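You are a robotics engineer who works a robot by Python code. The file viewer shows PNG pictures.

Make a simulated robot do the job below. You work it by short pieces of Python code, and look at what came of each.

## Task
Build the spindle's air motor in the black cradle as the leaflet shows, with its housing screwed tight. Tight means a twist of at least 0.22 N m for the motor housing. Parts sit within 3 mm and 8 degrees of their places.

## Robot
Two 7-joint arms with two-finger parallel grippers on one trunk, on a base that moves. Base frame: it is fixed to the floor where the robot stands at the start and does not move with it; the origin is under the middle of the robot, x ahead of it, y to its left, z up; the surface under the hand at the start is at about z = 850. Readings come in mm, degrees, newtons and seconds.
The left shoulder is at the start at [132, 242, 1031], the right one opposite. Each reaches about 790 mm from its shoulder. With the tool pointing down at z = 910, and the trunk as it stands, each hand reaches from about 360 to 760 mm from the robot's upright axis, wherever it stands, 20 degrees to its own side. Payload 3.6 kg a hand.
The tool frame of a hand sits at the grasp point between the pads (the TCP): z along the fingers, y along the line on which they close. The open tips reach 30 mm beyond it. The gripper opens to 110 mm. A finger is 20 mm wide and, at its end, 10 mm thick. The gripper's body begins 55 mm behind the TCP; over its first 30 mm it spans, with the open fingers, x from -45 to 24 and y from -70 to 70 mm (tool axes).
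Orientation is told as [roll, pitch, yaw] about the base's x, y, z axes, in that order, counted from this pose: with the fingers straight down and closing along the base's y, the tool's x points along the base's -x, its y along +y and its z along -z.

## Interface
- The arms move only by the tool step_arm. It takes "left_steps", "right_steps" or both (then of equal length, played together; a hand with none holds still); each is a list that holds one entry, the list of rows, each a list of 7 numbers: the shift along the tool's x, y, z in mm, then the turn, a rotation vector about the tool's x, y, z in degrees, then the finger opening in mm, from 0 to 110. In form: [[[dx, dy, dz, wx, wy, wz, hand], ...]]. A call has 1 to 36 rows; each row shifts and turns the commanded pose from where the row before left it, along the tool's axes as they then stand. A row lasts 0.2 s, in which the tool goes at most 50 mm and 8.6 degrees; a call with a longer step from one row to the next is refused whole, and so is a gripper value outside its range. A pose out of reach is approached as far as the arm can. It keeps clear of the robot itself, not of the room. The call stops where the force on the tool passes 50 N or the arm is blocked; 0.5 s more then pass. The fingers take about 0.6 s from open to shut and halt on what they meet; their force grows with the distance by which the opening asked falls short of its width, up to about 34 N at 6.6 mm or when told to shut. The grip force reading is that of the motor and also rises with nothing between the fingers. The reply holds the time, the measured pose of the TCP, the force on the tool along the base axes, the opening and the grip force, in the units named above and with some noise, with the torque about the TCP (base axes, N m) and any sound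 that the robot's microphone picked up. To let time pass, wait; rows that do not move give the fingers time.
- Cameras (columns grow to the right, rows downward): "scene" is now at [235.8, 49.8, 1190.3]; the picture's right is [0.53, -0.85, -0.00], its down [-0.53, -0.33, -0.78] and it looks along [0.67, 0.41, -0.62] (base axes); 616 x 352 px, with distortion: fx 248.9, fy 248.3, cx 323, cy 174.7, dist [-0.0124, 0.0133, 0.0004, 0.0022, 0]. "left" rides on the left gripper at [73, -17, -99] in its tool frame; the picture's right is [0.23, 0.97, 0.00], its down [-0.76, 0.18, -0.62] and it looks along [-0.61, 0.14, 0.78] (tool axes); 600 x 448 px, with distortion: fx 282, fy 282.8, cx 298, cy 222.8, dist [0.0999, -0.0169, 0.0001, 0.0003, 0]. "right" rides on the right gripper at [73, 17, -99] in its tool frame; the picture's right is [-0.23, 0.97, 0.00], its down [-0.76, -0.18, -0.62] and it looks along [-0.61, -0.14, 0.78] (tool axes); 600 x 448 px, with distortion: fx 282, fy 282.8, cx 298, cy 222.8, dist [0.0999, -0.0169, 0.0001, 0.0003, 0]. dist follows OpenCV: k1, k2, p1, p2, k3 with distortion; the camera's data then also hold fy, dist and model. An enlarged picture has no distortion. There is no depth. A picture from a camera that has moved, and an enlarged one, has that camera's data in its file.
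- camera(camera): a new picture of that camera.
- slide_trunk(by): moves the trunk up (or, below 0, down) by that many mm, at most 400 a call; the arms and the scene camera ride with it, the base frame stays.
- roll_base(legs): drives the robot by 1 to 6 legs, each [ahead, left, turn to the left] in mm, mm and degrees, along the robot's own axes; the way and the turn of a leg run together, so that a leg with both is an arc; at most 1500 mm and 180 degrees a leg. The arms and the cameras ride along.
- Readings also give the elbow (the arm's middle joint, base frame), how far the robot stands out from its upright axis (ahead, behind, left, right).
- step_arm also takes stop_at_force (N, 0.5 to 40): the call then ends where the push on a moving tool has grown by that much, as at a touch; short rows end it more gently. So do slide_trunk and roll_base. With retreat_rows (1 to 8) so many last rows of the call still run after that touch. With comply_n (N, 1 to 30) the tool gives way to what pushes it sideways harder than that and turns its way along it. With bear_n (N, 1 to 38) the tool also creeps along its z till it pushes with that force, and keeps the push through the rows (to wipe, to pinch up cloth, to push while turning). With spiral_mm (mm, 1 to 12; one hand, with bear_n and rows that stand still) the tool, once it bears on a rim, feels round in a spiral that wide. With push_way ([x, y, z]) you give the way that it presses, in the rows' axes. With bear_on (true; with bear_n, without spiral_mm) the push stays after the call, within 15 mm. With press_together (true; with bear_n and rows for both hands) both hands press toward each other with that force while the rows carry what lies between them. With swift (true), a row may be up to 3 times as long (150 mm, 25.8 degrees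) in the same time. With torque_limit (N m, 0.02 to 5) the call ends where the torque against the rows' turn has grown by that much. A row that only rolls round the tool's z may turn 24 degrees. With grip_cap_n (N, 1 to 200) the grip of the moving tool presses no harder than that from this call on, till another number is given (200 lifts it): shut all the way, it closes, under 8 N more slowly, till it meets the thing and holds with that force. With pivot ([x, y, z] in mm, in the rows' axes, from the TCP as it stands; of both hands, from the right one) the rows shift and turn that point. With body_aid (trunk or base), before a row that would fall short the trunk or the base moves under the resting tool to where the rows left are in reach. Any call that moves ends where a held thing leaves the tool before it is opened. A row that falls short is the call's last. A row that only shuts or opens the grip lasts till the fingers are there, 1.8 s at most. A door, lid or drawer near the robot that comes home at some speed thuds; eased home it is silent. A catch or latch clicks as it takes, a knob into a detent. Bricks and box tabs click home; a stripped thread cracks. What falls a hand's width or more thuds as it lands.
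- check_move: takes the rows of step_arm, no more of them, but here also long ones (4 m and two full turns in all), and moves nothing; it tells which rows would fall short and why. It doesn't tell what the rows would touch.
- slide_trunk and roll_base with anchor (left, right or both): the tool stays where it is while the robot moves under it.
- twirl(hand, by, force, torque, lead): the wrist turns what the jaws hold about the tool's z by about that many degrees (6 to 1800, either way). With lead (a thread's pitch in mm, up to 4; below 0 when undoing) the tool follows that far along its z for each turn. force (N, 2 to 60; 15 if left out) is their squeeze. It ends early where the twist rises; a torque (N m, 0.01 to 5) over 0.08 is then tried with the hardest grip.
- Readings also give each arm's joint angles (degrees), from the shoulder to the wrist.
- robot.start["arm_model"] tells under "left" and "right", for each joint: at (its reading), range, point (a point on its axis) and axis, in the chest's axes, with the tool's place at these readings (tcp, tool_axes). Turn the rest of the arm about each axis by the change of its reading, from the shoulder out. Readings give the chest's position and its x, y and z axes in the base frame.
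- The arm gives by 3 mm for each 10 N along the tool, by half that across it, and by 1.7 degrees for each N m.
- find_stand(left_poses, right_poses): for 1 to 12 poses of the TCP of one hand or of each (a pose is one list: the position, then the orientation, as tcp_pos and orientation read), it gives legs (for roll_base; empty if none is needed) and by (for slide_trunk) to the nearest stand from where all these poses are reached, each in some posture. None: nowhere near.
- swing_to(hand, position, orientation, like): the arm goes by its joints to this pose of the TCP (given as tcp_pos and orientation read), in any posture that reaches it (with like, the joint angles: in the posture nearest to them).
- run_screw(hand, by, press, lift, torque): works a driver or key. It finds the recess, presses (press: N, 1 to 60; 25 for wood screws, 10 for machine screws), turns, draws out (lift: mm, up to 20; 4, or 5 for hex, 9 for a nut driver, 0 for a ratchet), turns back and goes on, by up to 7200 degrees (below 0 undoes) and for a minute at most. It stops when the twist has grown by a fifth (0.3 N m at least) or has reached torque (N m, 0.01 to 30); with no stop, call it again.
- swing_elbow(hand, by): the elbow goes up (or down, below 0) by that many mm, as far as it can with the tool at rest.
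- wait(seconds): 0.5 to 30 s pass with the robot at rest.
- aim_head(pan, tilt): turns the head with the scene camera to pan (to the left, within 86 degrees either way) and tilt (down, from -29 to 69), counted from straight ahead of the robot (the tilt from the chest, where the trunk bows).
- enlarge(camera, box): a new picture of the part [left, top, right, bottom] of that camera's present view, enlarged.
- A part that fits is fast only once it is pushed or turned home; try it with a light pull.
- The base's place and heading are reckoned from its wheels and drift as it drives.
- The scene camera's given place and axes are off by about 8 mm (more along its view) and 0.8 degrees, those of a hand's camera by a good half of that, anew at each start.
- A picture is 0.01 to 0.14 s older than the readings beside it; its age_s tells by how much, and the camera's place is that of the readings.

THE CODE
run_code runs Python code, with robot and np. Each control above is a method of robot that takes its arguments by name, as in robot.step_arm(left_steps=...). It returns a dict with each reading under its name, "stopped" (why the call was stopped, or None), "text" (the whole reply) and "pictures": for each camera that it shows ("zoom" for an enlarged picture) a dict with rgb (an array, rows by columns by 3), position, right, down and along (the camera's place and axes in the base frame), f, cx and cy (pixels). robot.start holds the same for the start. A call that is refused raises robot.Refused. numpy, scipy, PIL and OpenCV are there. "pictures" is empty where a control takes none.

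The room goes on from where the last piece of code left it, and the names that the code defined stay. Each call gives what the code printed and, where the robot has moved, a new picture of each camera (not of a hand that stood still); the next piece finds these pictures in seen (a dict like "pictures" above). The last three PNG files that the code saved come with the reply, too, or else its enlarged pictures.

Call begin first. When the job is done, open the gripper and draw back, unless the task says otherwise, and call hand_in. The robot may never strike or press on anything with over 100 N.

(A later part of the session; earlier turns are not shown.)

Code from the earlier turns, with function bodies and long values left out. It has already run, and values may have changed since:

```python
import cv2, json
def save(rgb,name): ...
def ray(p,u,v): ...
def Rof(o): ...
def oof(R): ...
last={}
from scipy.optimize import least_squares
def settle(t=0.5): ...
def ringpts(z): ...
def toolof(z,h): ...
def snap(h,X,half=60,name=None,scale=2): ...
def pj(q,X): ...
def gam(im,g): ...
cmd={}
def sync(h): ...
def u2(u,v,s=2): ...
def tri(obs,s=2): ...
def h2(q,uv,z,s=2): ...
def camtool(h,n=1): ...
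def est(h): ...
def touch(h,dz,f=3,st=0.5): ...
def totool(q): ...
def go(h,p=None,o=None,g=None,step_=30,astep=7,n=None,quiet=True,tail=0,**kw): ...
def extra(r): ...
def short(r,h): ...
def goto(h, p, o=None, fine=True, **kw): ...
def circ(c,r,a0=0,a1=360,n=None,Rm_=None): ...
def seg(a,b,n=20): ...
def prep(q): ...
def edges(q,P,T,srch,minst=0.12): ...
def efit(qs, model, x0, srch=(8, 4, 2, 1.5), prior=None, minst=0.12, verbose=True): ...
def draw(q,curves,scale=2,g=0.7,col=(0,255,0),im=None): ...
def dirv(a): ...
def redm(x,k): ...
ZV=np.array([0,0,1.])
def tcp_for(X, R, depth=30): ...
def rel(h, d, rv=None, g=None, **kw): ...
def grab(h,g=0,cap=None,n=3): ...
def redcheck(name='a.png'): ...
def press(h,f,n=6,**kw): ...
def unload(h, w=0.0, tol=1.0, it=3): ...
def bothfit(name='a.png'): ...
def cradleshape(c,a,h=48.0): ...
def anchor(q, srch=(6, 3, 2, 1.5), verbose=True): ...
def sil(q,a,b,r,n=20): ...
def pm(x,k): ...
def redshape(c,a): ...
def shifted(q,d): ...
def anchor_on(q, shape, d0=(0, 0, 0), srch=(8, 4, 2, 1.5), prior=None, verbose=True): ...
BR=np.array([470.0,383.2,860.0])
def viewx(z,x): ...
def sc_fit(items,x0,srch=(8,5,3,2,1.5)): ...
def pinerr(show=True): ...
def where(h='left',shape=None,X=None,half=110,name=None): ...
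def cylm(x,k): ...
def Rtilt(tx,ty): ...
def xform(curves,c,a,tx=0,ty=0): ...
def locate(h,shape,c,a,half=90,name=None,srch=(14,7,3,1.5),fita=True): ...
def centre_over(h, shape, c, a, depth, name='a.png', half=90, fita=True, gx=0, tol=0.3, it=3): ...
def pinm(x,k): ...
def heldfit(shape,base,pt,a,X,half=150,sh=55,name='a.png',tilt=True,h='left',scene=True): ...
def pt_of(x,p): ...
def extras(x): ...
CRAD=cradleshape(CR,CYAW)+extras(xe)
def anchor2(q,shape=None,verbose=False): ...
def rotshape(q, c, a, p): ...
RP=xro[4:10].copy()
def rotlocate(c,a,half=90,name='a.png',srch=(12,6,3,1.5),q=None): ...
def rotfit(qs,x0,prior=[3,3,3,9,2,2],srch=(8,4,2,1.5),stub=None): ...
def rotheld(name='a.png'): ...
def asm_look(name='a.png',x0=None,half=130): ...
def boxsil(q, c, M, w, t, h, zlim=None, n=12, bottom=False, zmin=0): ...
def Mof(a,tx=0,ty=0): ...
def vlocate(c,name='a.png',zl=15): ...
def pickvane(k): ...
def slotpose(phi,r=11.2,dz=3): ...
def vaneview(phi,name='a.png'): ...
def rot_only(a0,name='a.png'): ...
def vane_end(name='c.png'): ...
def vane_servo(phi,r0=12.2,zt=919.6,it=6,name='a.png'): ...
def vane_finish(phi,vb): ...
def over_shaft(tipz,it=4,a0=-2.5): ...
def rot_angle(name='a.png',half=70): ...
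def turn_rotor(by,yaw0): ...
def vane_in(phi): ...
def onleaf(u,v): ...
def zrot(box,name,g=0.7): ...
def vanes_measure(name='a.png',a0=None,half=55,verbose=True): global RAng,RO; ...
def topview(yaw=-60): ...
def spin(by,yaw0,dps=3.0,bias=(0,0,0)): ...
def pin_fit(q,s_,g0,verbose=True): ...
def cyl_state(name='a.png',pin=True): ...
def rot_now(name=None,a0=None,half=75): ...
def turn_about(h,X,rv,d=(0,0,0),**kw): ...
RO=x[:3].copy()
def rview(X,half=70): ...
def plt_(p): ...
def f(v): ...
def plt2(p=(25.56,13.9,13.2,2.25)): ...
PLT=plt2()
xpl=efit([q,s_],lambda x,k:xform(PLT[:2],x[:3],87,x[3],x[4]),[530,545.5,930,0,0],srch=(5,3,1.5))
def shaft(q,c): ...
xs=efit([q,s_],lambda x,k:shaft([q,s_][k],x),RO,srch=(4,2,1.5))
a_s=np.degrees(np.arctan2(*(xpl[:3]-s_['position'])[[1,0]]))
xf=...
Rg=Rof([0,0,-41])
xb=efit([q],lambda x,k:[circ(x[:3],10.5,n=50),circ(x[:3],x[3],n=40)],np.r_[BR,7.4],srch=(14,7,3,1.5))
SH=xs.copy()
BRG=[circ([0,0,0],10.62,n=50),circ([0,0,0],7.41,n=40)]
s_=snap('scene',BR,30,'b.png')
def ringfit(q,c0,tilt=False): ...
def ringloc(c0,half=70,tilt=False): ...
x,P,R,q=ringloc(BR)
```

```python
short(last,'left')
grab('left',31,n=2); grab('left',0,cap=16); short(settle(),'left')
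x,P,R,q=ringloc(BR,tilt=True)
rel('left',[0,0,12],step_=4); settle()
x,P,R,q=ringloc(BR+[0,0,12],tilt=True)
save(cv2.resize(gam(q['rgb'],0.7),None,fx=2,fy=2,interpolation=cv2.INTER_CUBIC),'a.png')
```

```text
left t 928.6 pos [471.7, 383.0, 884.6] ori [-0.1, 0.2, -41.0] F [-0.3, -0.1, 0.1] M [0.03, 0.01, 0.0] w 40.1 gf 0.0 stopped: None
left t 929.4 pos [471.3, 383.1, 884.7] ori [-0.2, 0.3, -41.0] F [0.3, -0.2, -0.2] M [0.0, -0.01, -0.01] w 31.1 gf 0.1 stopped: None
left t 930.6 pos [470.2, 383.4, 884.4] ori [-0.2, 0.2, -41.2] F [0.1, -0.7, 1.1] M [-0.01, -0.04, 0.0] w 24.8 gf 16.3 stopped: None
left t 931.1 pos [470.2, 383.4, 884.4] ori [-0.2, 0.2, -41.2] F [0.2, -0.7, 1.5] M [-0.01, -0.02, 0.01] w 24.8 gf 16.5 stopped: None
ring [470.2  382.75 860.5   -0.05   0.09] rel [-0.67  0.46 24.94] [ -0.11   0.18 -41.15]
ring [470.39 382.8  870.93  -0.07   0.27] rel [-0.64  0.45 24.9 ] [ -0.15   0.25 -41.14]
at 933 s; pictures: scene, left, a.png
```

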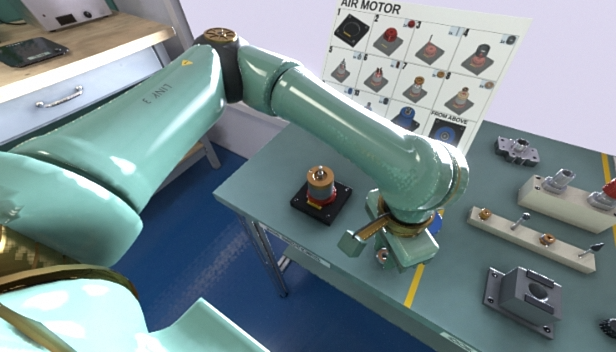

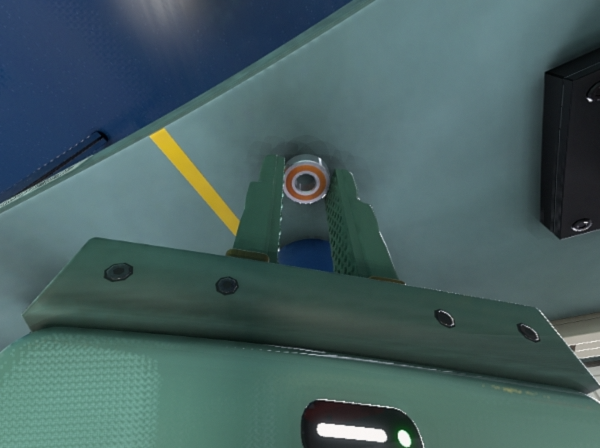

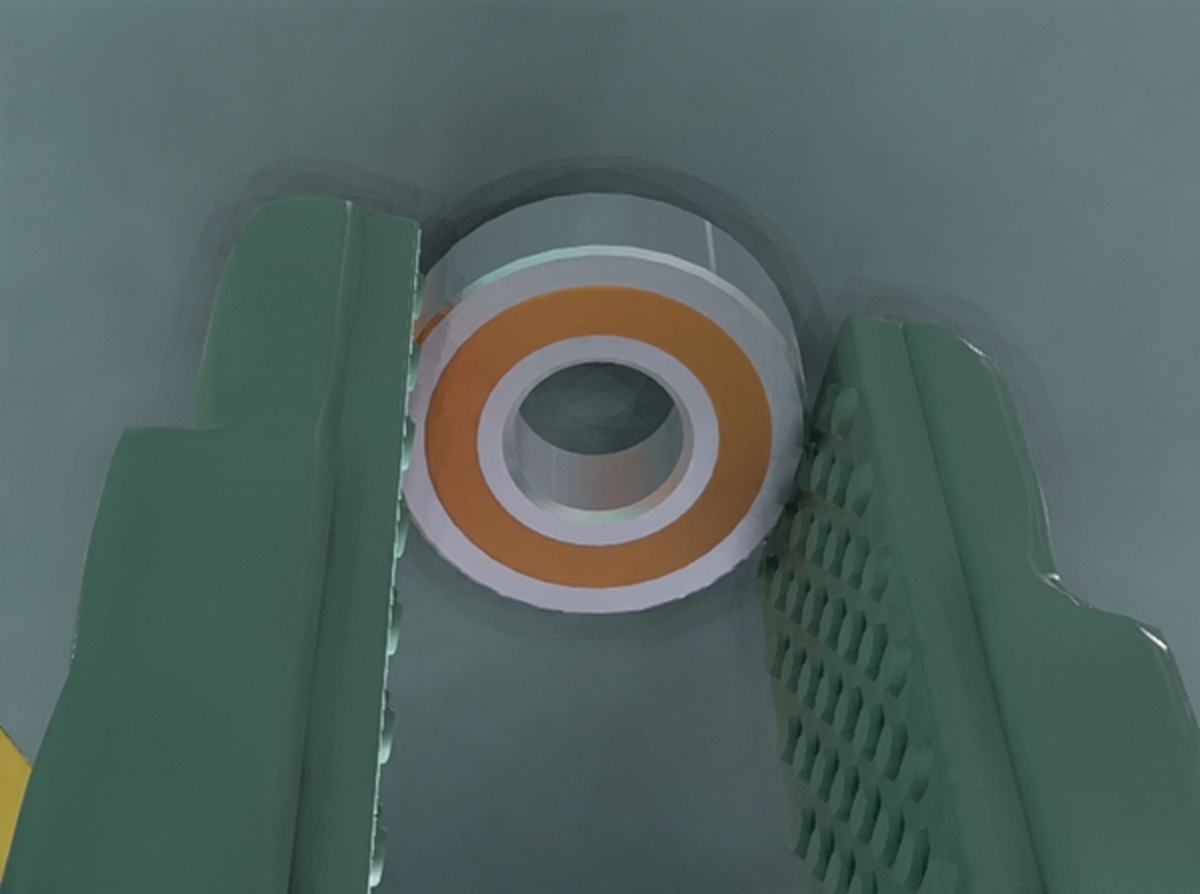

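```python
pt=R.T@(x[:3]-P)
rel('left',[0,0,115],step_=20)
Rg=Rof([0,0,-41]); TG=np.array([SH[0],SH[1],982])
go('left',TG-Rg@pt,Rg,step_=20); goto('left',TG-[0,0,15]-Rg@pt,Rg,step_=6)
def bfit(name='a.png',half=170):
    q=anchor2(snap('left',[530,545,925],half)); P,R=q['tool']; X=P+R@pt
    s_=anchor2(snap('scene',[530,545,925],55))
    xp_=efit([q,s_],lambda x,k:xform(PLT[:1],x[:3],87),xpl[:3],srch=(3,2,1.5),prior=[1,1,.2],verbose=False)
    if name: save(np.hstack([draw(q,xform(BRG,X,0)+xform(PLT[:1],xp_,87)+CRAD,1.5),draw(s_,xform(BRG,X,0)+xform(PLT[:1],xp_,87),1.9)[:670,200:1000]]),name)
    print('bearing top',X.round(2),'plate',xp_.round(2),'shaft',SH.round(2),oof(R).round(2)); return X,q,s_
X,q,s_=bfit()
```

```text
bearing top [529.25 545.17 966.43] plate [529.66 545.7  930.24] shaft [530.08 545.47 917.38] [  0.27   0.05 -40.67]
at 939 s; pictures: scene, left, a.png
```

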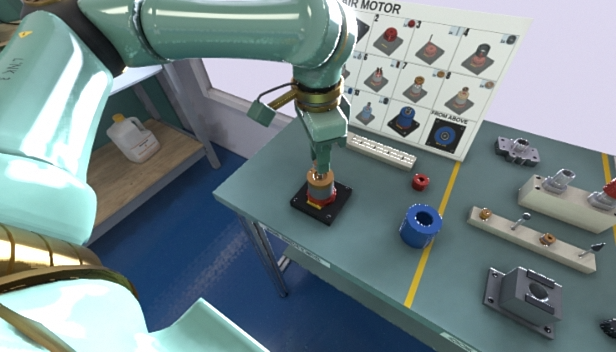

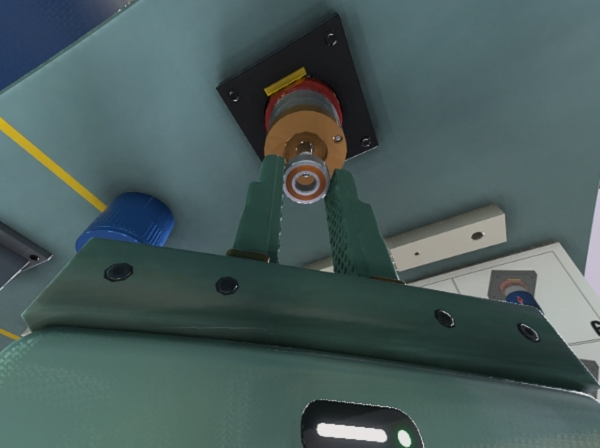

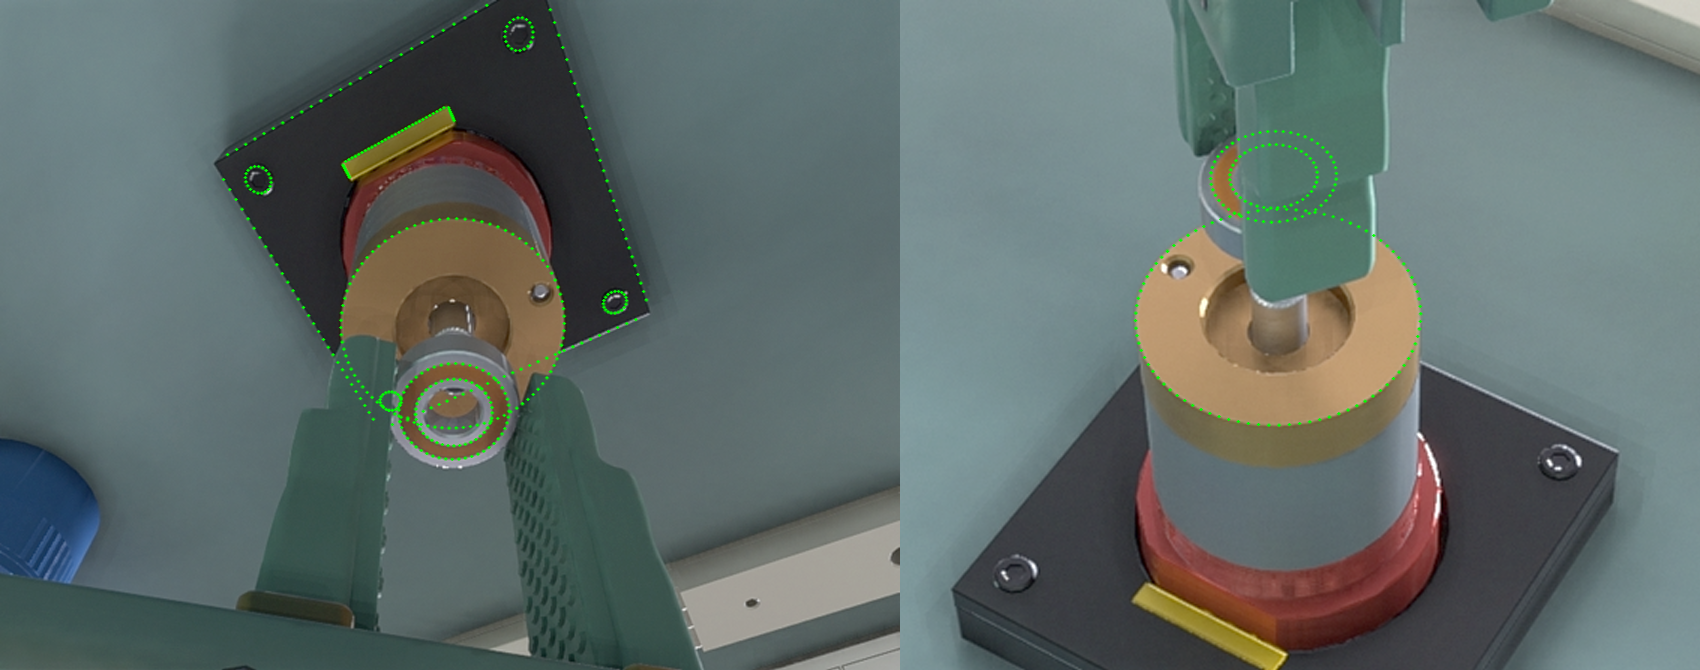

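```python
rel('left',[0.65,0.35,-1],n=2)
r=touch('left',17.8,3,1.0); short(settle(),'left')
X,q,s_=bfit()
```

```text
left t 944.4 pos [529.1, 545.0, 972.9] ori [0.4, 0.1, -40.6] F [0.2, 0.4, 0.5] M [-0.01, 0.01, 0.0] w 24.8 gf 16.7 stopped: None
bearing top [529.57 545.43 946.91] plate [529.65 545.65 930.25] shaft [530.08 545.47 917.38] [  0.32   0.08 -40.53]
at 944 s; pictures: scene, left, a.png
```

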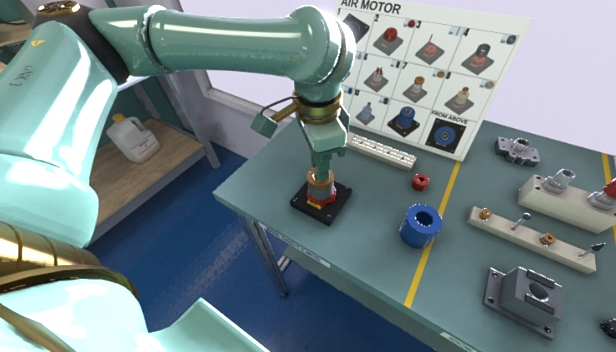

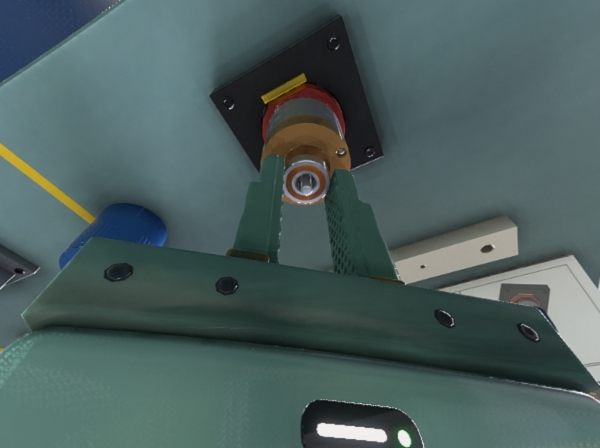

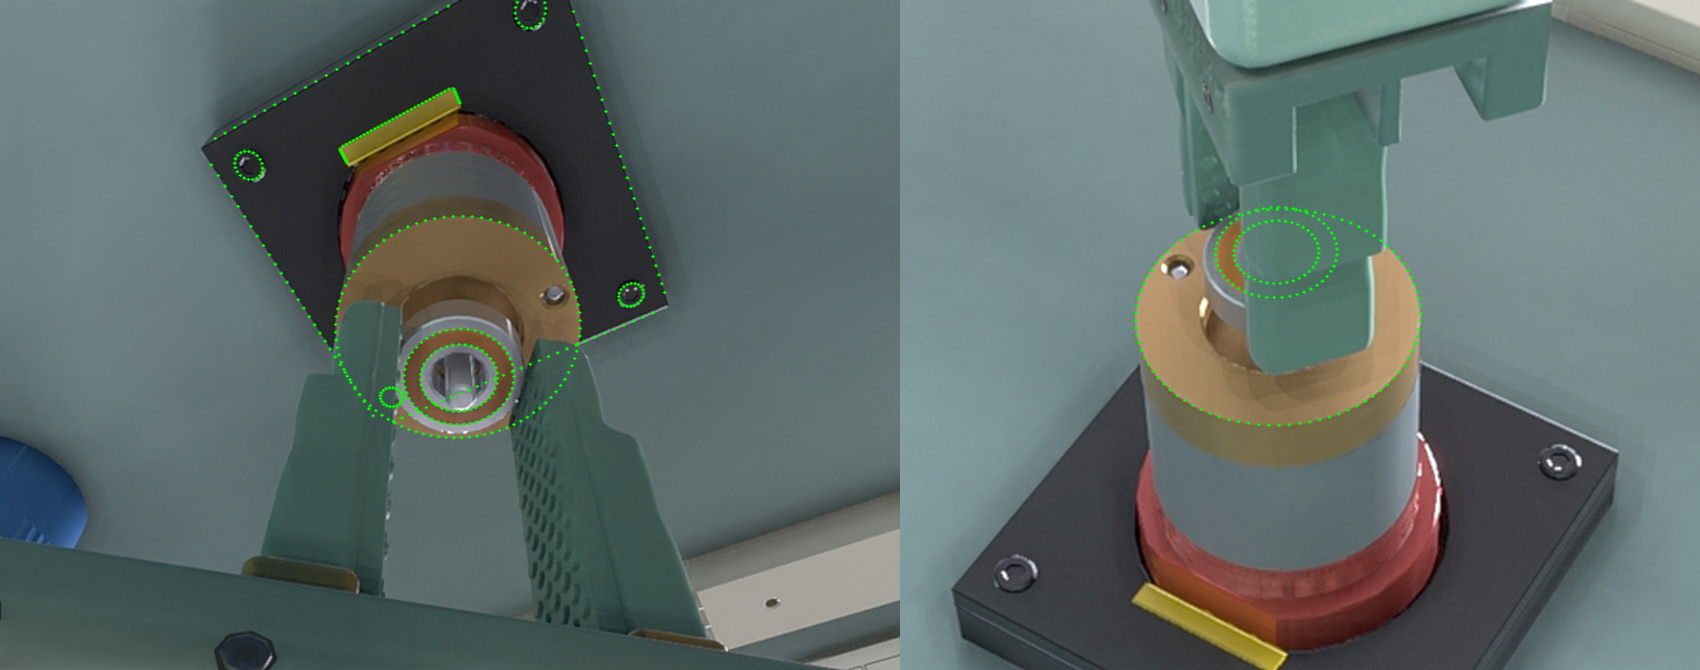

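```python
rel('left',[0.35,0.1,0],n=1)
r=touch('left',13.5,3,0.4); short(settle(),'left')
X,q,s_=bfit()
xx,P,R,q2=ringloc(X,tilt=True)
```

```text
left t 951.2 pos [529.6, 544.9, 963.7] ori [0.4, 0.1, -40.6] F [-0.2, 0.8, -1.2] M [0.05, 0.0, -0.01] w 24.8 gf 16.5 stopped: stopped in row 29 (left hand): the force on the tool changed by as muc
left t 951.7 pos [529.6, 544.9, 963.8] ori [0.4, 0.1, -40.6] F [-0.3, -0.4, -1.1] M [0.03, 0.05, -0.04] w 24.8 gf 16.7 stopped: None
bearing top [530.44 545.18 937.37] plate [529.86 545.39 930.35] shaft [530.08 545.47 917.38] [  0.24   0.23 -40.65]
Traceback (most recent call last):
  File "code141", line 5, in <module>
    xx,P,R,q2=ringloc(X,tilt=True)
              ~~~~~~~^^^^^^^^^^^^^
  File "code137", line 14, in ringloc
    q=snap('left',c0,half); P,R=q['tool']; x=ringfit(q,c0,tilt); print('ring',x.round(2),'rel',(R.T@(x[:3]-P)).round(2),oof(R).round(2)); return x,P,R,q
                                             ~~~~~~~^^^^^^^^^^^
  File "code137", line 12, in ringfit
    s=least_squares(f,np.r_[c0,0,0],loss='cauchy',f_scale=0.2); return s.x
  File "code137", line 8, in f
    D=np.array([ray(q,*uv) for uv in rp[k]]); o=q['position']
                                     ~~^^^
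TypeError: 'NoneType' object is not subscriptable
at 952 s; pictures: scene, left, a.png
```

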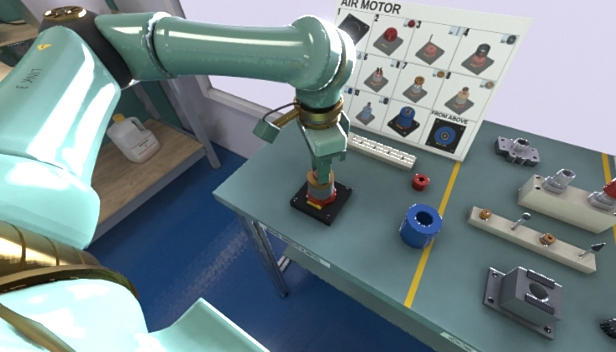

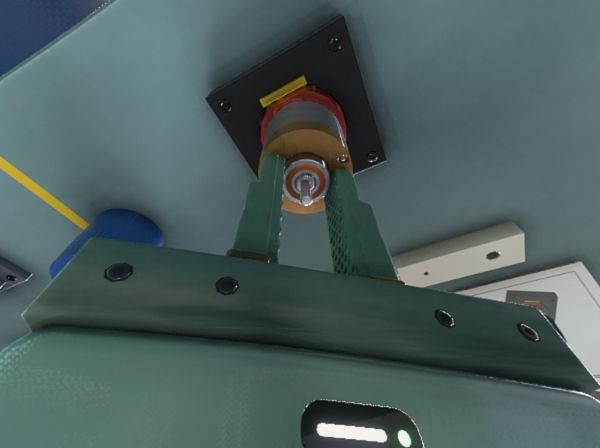

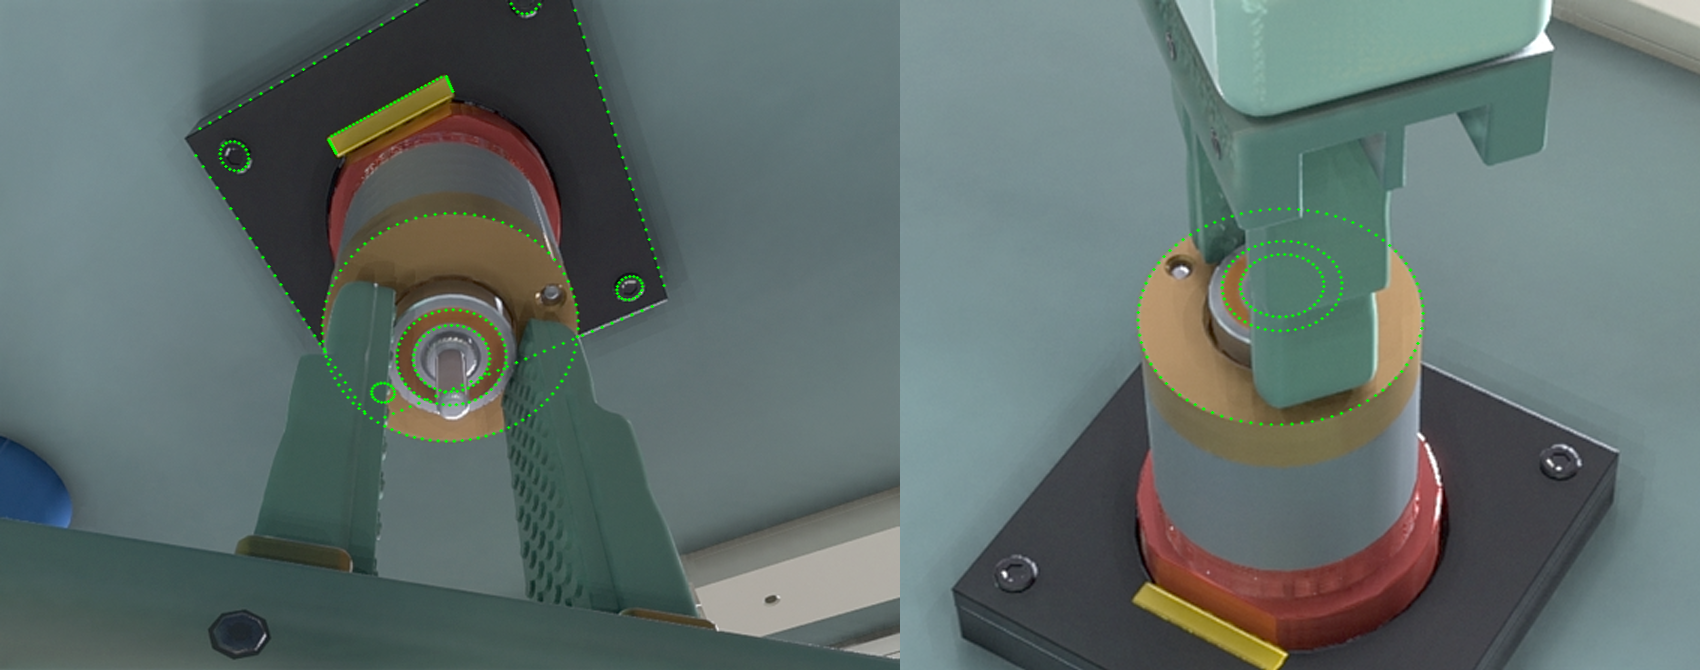

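```python
rel('left',[-0.5,0.2,0],n=2); settle()
r=touch('left',4.5,4,0.25); short(settle(),'left')
X,q,s_=bfit()
```

```text
left t 956.4 pos [529.8, 544.7, 961.8] ori [0.2, 0.2, -40.7] F [-0.9, 0.0, 2.0] M [-0.02, 0.06, -0.05] w 24.8 gf 16.6 stopped: stopped in row 15 (left hand): the force on the tool changed by as muc
left t 956.9 pos [529.8, 544.7, 961.8] ori [0.2, 0.2, -40.7] F [-0.3, 0.5, 1.9] M [0.01, 0.07, -0.04] w 24.8 gf 16.6 stopped: None
bearing top [529.86 545.52 935.28] plate [529.95 545.35 930.29] shaft [530.08 545.47 917.38] [  0.23   0.12 -40.69]
at 957 s; pictures: scene, a.png
```

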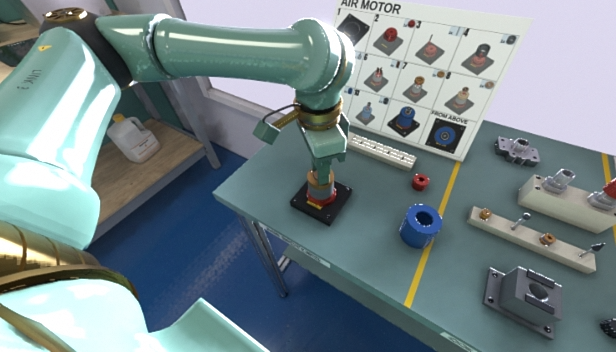

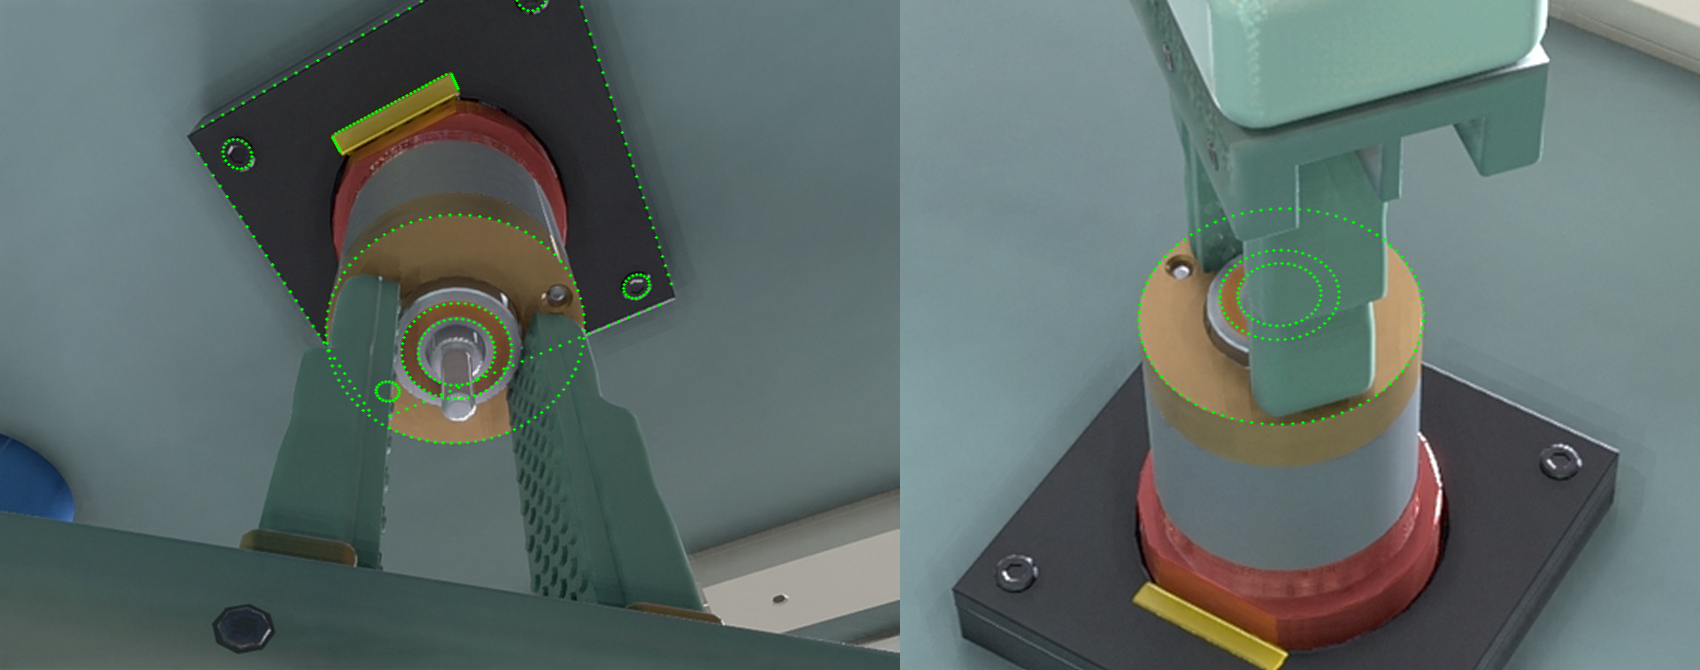

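```python
rel('left',[0,0,0.9],n=2); short(settle(),'left')
go('left',g=30,n=2); go('left',g=36,n=2); settle()
rel('left',[0,0,12],step_=4); settle()
def bmeas(z0=933.3,name='a.png',half=130):
    q=anchor2(snap('left',[530,545,920],half)); s_=anchor2(snap('scene',[530,545,920],50))
    xp_=efit([q,s_],lambda x,k:xform(PLT[:1],x[:3],87),xpl[:3],srch=(3,2,1.5),prior=[1,1,.2])
    xb=efit([q,s_],lambda x,k:xform(BRG,x[:3],0,x[3],x[4]),np.r_[xp_[:2],z0,0,0],srch=(6,3,1.5),prior=[1,1,3,3,3])
    L=xform(BRG,xb[:3],0,xb[3],xb[4])+xform(PLT[:1],xp_,87)
    save(np.hstack([draw(q,L,1.5),draw(s_,L,1.9)[:670,200:1000]]),name); return xb,xp_,q,s_
xb,xp_,q,s_=bmeas()
```

```text
left t 957.9 pos [529.6, 544.2, 962.2] ori [0.3, 0.1, -40.6] F [0.2, 0.6, -0.2] M [0.03, -0.02, -0.01] w 24.8 gf 16.6 stopped: None
fit [530.04 545.29 930.21] n 144 / 180 med 0.24
fit [530.35 545.18 933.41  -0.46  -0.65] n 118 / 180 med 0.16
at 962 s; pictures: scene, left, a.png
```

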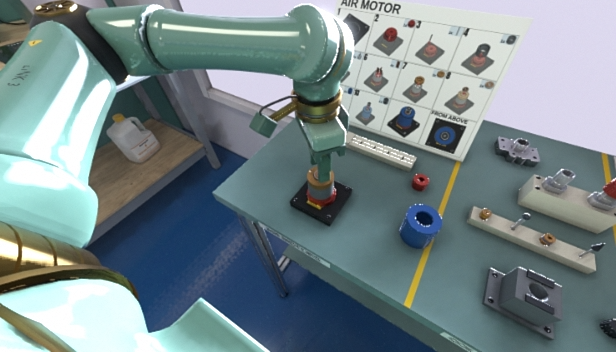

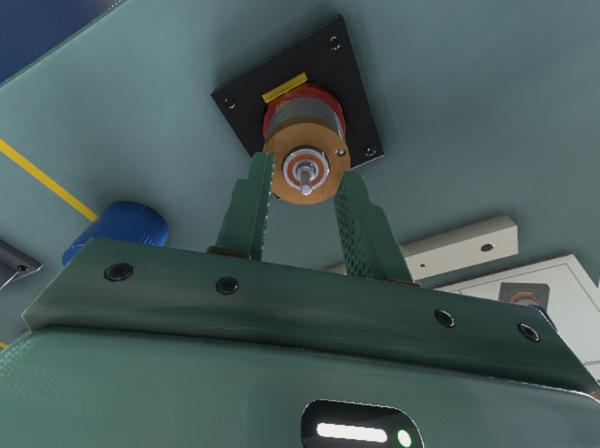

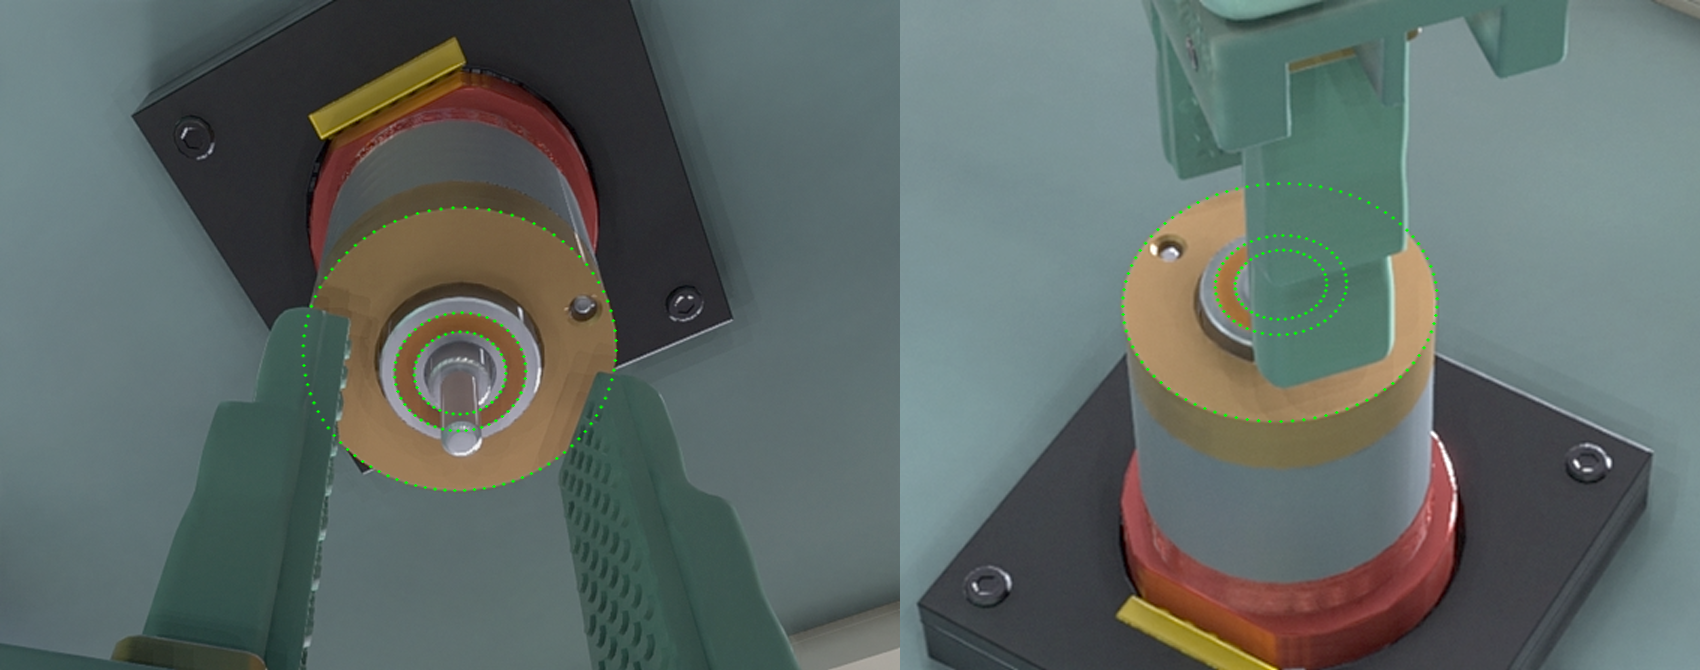

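```python
P,R=q['tool']; e=np.r_[xb[:2],0]-(P+R@[0,0.5,30]); print(e)
rel('left',[e[0],e[1],0],g=17,n=3); settle()
r=touch('left',12,3,0.6); press('left',12); unload('left')
rel('left',[0,0,6],step_=3); go('left',g=40,n=2); rel('left',[0,0,35],step_=10); settle()
xb,xp_,q,s_=bmeas()
```

```text
[   1.52639793   -0.75654006 -943.57700388]
left t 968.3 pos [530.1, 545.1, 963.1] ori [0.1, -0.2, -40.6] F [-0.3, 0.7, 1.3] M [0.02, 0.01, -0.02] w 17.4 gf 0.1 stopped: stopped in row 20 (left hand): the force on the tool changed by as muc
  + heard : snap
left t 969.6 pos [529.8, 544.7, 963.0] ori [0.1, -0.3, -40.6] F [-0.8, 2.7, 11.5] M [0.03, 0.09, -0.01] w 17.2 gf 0.1 stopped: None
  mean F [0.51, 2.3, 10.04]
  (resync) [-1.8 -0.5 -3.8]
unloaded [ 1.45 -0.66  3.33] [530.1 545.2 963.4]
fit [530.01 545.15 930.18] n 166 / 180 med 0.21
fit [529.98 545.17 933.33   0.12  -0.79] n 164 / 180 med 0.2
at 976 s; pictures: scene, left, a.png
```

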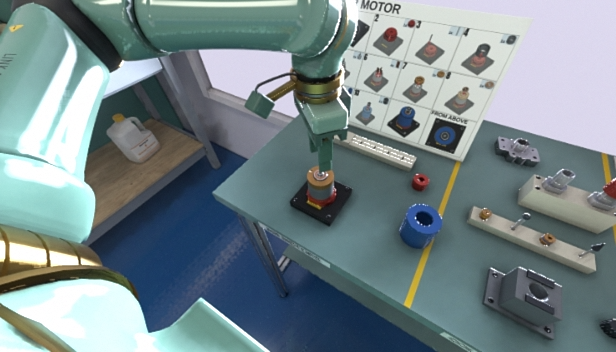

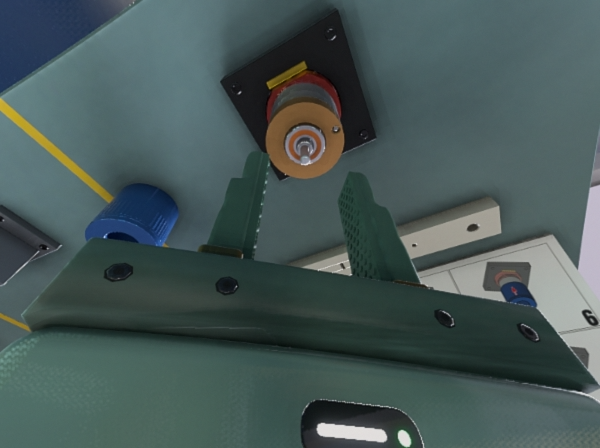

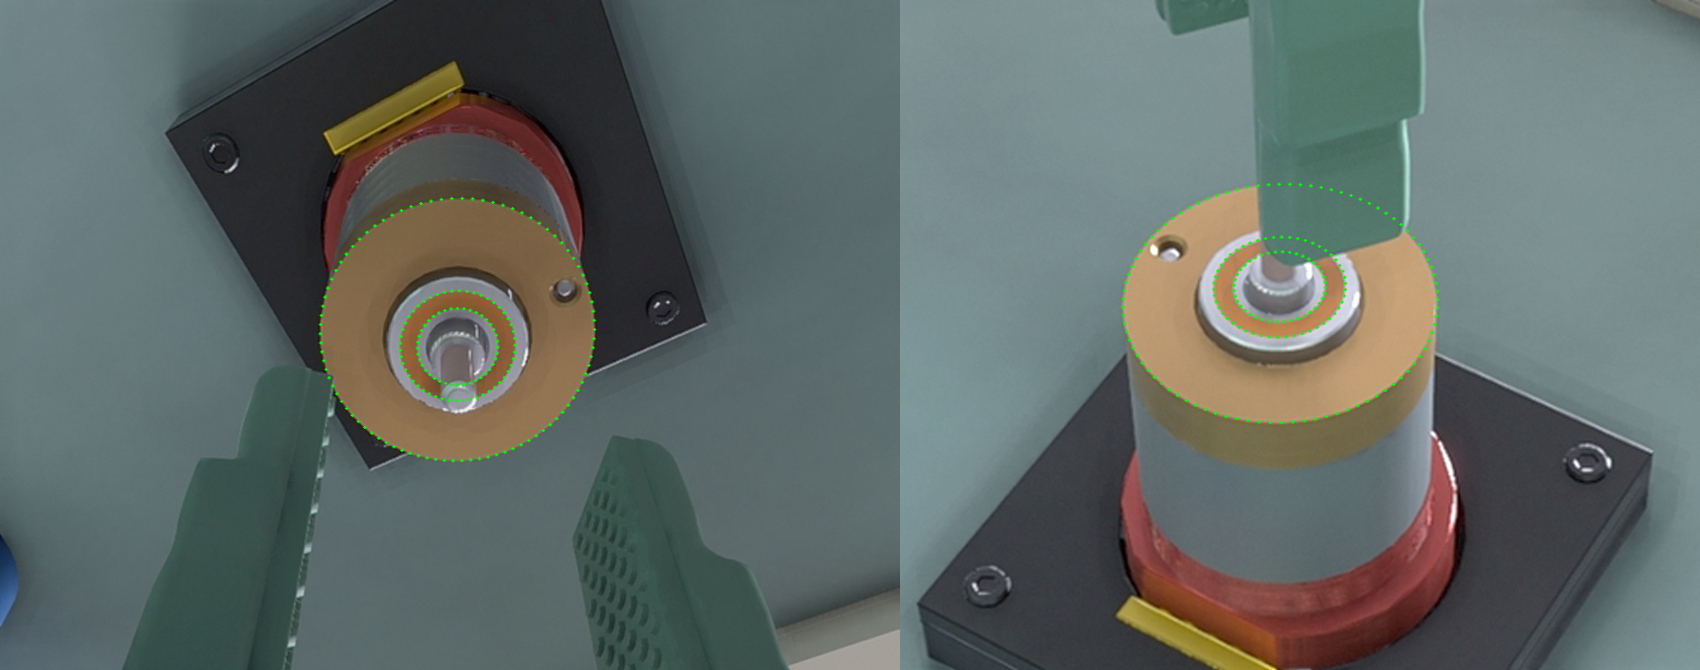

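```python
xs0=efit([q,s_],lambda x,k:shaft([q,s_][k],x)[2:5],SH,srch=(4,2,1.5),prior=[1,1,3])
go('left',g=66,n=2)
Rg=Rof([0,0,-40.2])
goto('left',tcp_for(xp_,Rg,45),Rg,step_=10)
x,P,R=centre_over('left',PLT[:1],xp_,87.3,20,half=130,fita=False,tol=0.4,name=None,it=4)
grab('left',55,n=2); grab('left',0,cap=22); short(settle(),'left')
x,P,R,q=locate('left',PLT[:1],x[:3],87.3,130,None,fita=False); pt=R.T@(x[:3]-P)
r=go('left',cmd['left'][0]+[0,0,3.5],n=10,stop_at_force=5); r=settle(); short(r,'left'); print(r['left_mean force'])
q=anchor2(snap('left',[530,545,920],150)); s_=anchor2(snap('scene',[530,545,920],50)); P,R=q['tool']; print('plate',(P+R@pt).round(2))
xs1=efit([q],lambda x,k:shaft(q,x)[2:5],xs0,srch=(8,4,2,1.5),prior=[.3,.3,5])
save(np.hstack([draw(q,shaft(q,xs0),1.5),draw(s_,[],1.9)[:670,200:1000]]),'a.png')
```

```text
fit [530.04 544.97 917.98] n 63 / 88 med 0.27
fit [530.55 545.67 930.57  87.3 ] n 90 / 90 med 0.13
 tool [530.28 544.67 974.61] [ -0.03  -0.01 -40.06] rel [ 0.45  0.96 44.03]
fit [531.   545.64 931.29  87.3 ] n 89 / 90 med 0.13
 tool [530.81 545.26 950.76] [  0.08  -0.03 -40.09] rel [ 0.11  0.39 19.47]
 left-over [-0.19 -0.05  0.52]
left t 982.4 pos [530.0, 543.9, 951.7] ori [-0.1, 0.0, -40.0] F [-0.2, 0.6, -0.3] M [0.0, -0.01, 0.0] w 55.8 gf 0.1 stopped: None
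left t 983.8 pos [529.6, 544.2, 951.8] ori [-0.1, 0.0, -40.0] F [0.1, 0.3, -0.1] M [-0.05, 0.0, -0.02] w 50.5 gf 19.9 stopped: None
left t 984.3 pos [529.6, 544.2, 951.8] ori [-0.1, 0.0, -40.0] F [0.7, 0.0, 0.3] M [0.01, 0.0, 0.02] w 50.5 gf 20.5 stopped: None
fit [530.41 545.75 931.31  87.3 ] n 88 / 90 med 0.13
 tool [530.28 545.24 950.68] [  0.05   0.03 -40.14] rel [ 0.21  0.46 19.37]
left t 987.0 pos [529.8, 544.7, 953.6] ori [-0.1, 0.0, -40.0] F [1.3, 0.6, -0.8] M [0.0, -0.02, 0.02] w 50.5 gf 20.6 stopped: None
[0.19, 0.56, -2.36]
plate [529.6  544.85 932.59]
fit [529.86 544.89 917.62] n 43 / 44 med 0.31
at 987 s; pictures: scene, left, a.png
```

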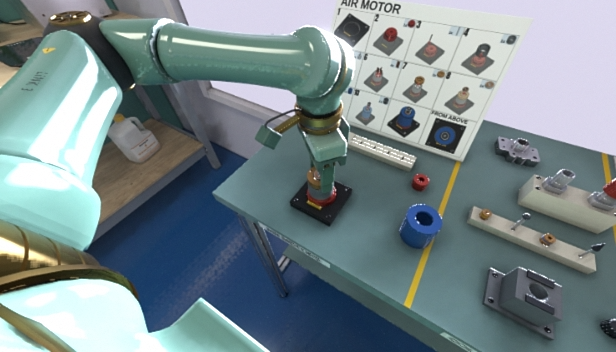

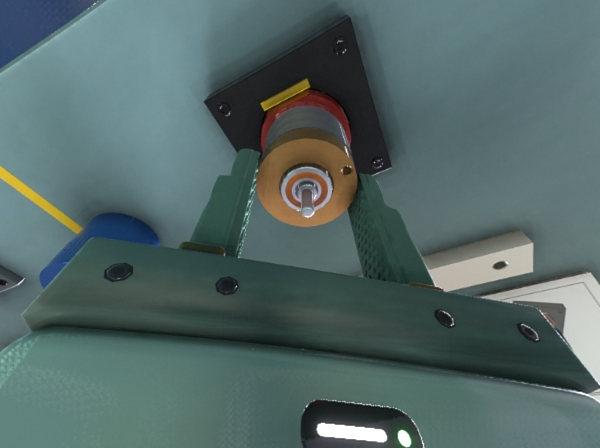

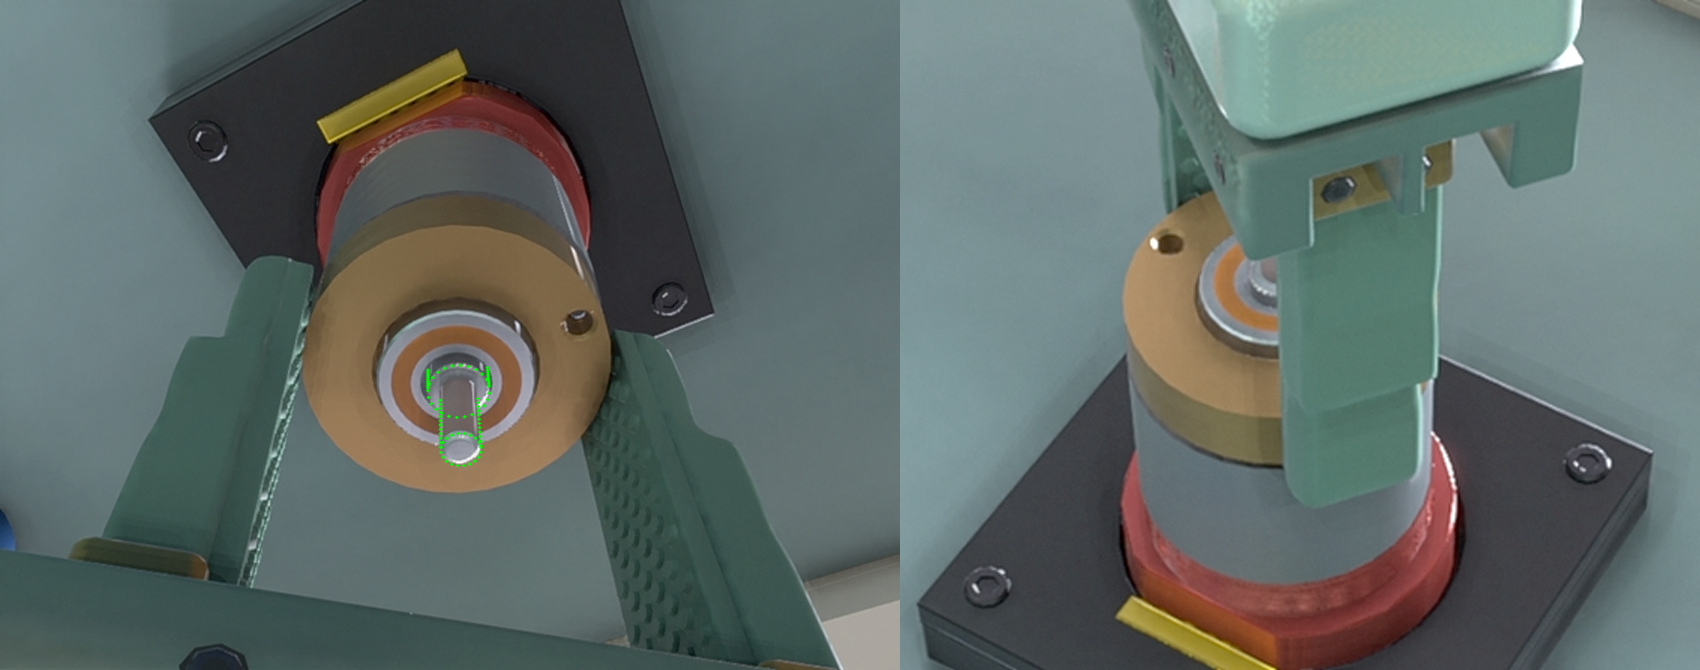

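```python
r=go('left',cmd['left'][0]+[0.2,0.1,6],n=12,stop_at_force=3); r=settle(); short(r,'left'); print(r['left_mean force'])
q=anchor2(snap('left',[530,545,920],150)); s_=anchor2(snap('scene',[530,545,920],50)); P,R=q['tool']; print('plate',(P+R@pt).round(2))
xs1=efit([q],lambda x,k:shaft(q,x)[2:5],xs0,srch=(8,4,2,1.5),prior=[.3,.3,5])
save(np.hstack([draw(q,shaft(q,xs0),1.5),draw(s_,[],1.9)[:670,200:1000]]),'a.png')
```

```text
left t 990.2 pos [529.4, 544.4, 960.5] ori [-0.1, 0.0, -40.0] F [0.4, -1.0, -2.0] M [0.0, -0.03, -0.01] w 50.5 gf 20.6 stopped: None
[0.77, -0.21, -2.06]
plate [529.31 545.62 938.93]
fit [530.57 545.03 915.83] n 44 / 44 med 0.23
at 990 s; pictures: scene, left, a.png
```

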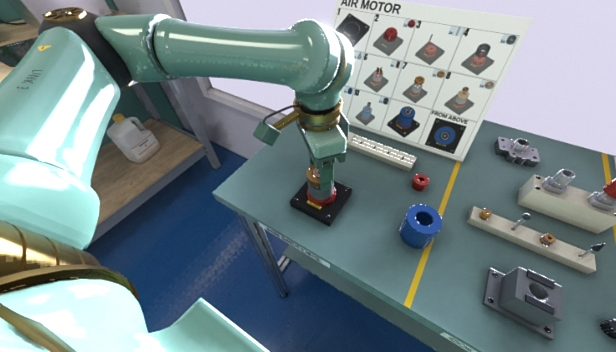

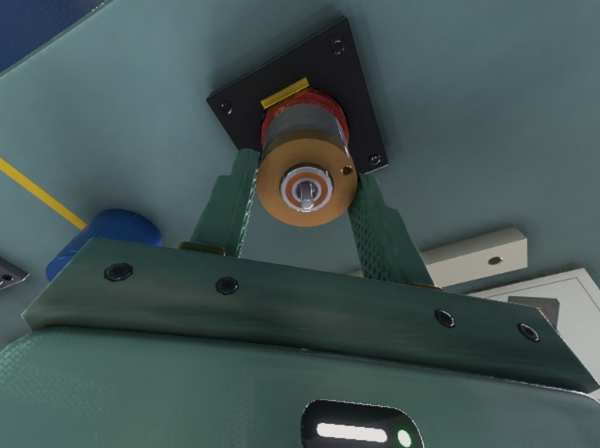

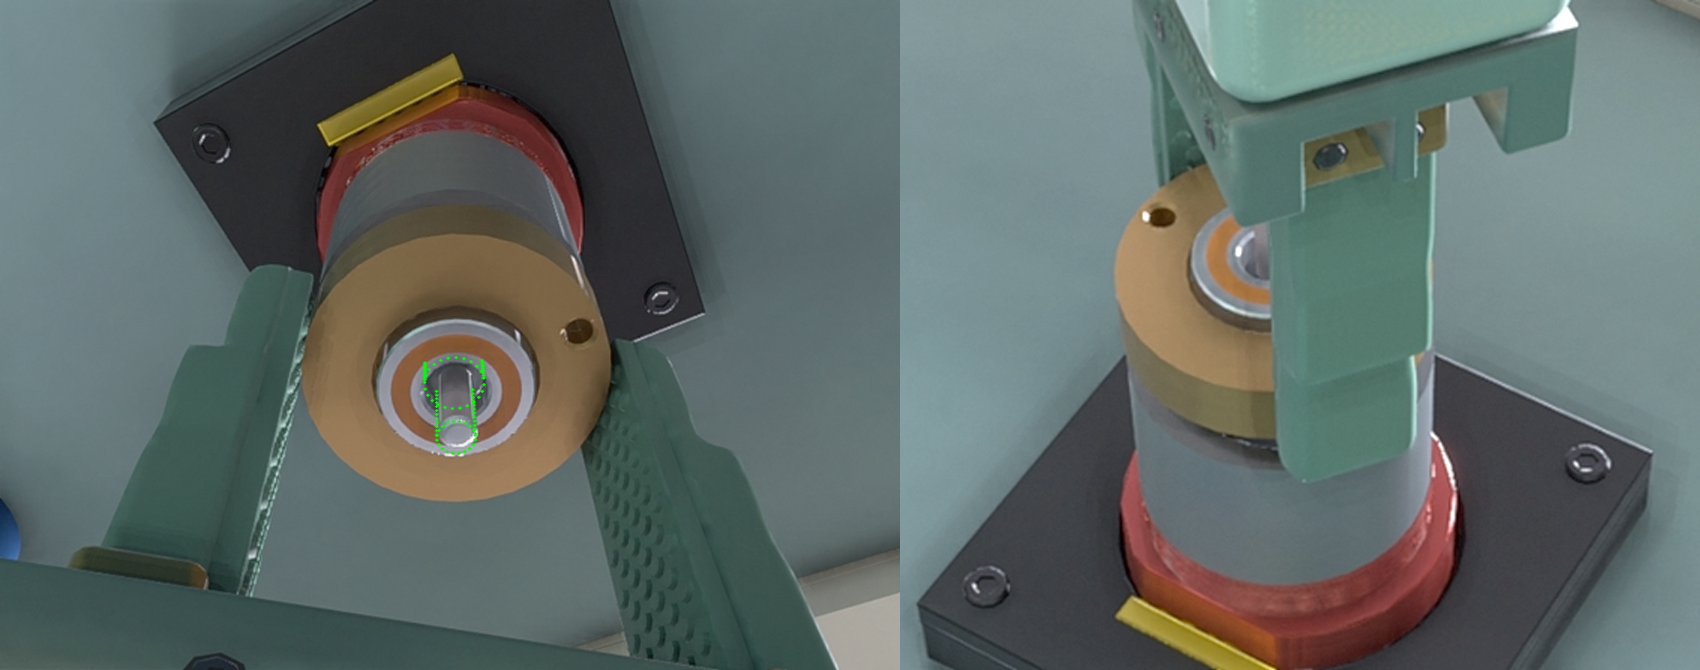

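```python
r=go('left',cmd['left'][0]+[0.4,-0.2,14],n=18,stop_at_force=3); short(settle(),'left')
if not r.get('stopped'):
    rel('left',[0,0,32],step_=6)
    Rg=cmd['left'][1]
    go('left',np.array([630,620,985])-Rg@pt,Rg,step_=20)
    goto('left',np.array([630,620,872])-Rg@pt,Rg,step_=15)
    r=touch('left',12,4,0.6); short(settle(),'left')
    if r.get('stopped'):
        go('left',g=56,n=2); go('left',g=66,n=1); rel('left',[0,0,25],step_=8); settle()
        x,P,R,q=locate('left',[PLT[0],PLT[2]],[630,620,863.7],87.3,110,'a.png'); PK=x.copy()
        rel('left',[0,0,95],step_=25)
```

```text
left t 994.6 pos [528.9, 544.7, 972.6] ori [-0.1, 0.0, -40.0] F [0.1, 0.4, -2.2] M [0.02, -0.03, -0.02] w 50.5 gf 20.3 stopped: None
left t 1005.8 pos [629.5, 617.6, 883.8] ori [0.1, -0.1, -40.2] F [0.0, 0.0, -1.3] M [0.01, 0.02, -0.04] w 50.5 gf 20.2 stopped: stopped in row 17 (left hand): the force on the tool changed by as muc
left t 1006.3 pos [629.5, 617.6, 883.8] ori [0.0, -0.1, -40.2] F [-0.6, 0.9, -1.6] M [0.01, 0.0, 0.0] w 50.5 gf 20.4 stopped: None
fit [628.52 619.46 862.37  87.81] n 114 / 114 med 0.13
 tool [628.87 618.38 907.3 ] [ -0.03  -0.01 -40.06] rel [ 0.98  0.62 44.93]
at 1011 s; pictures: scene, left, a.png
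```

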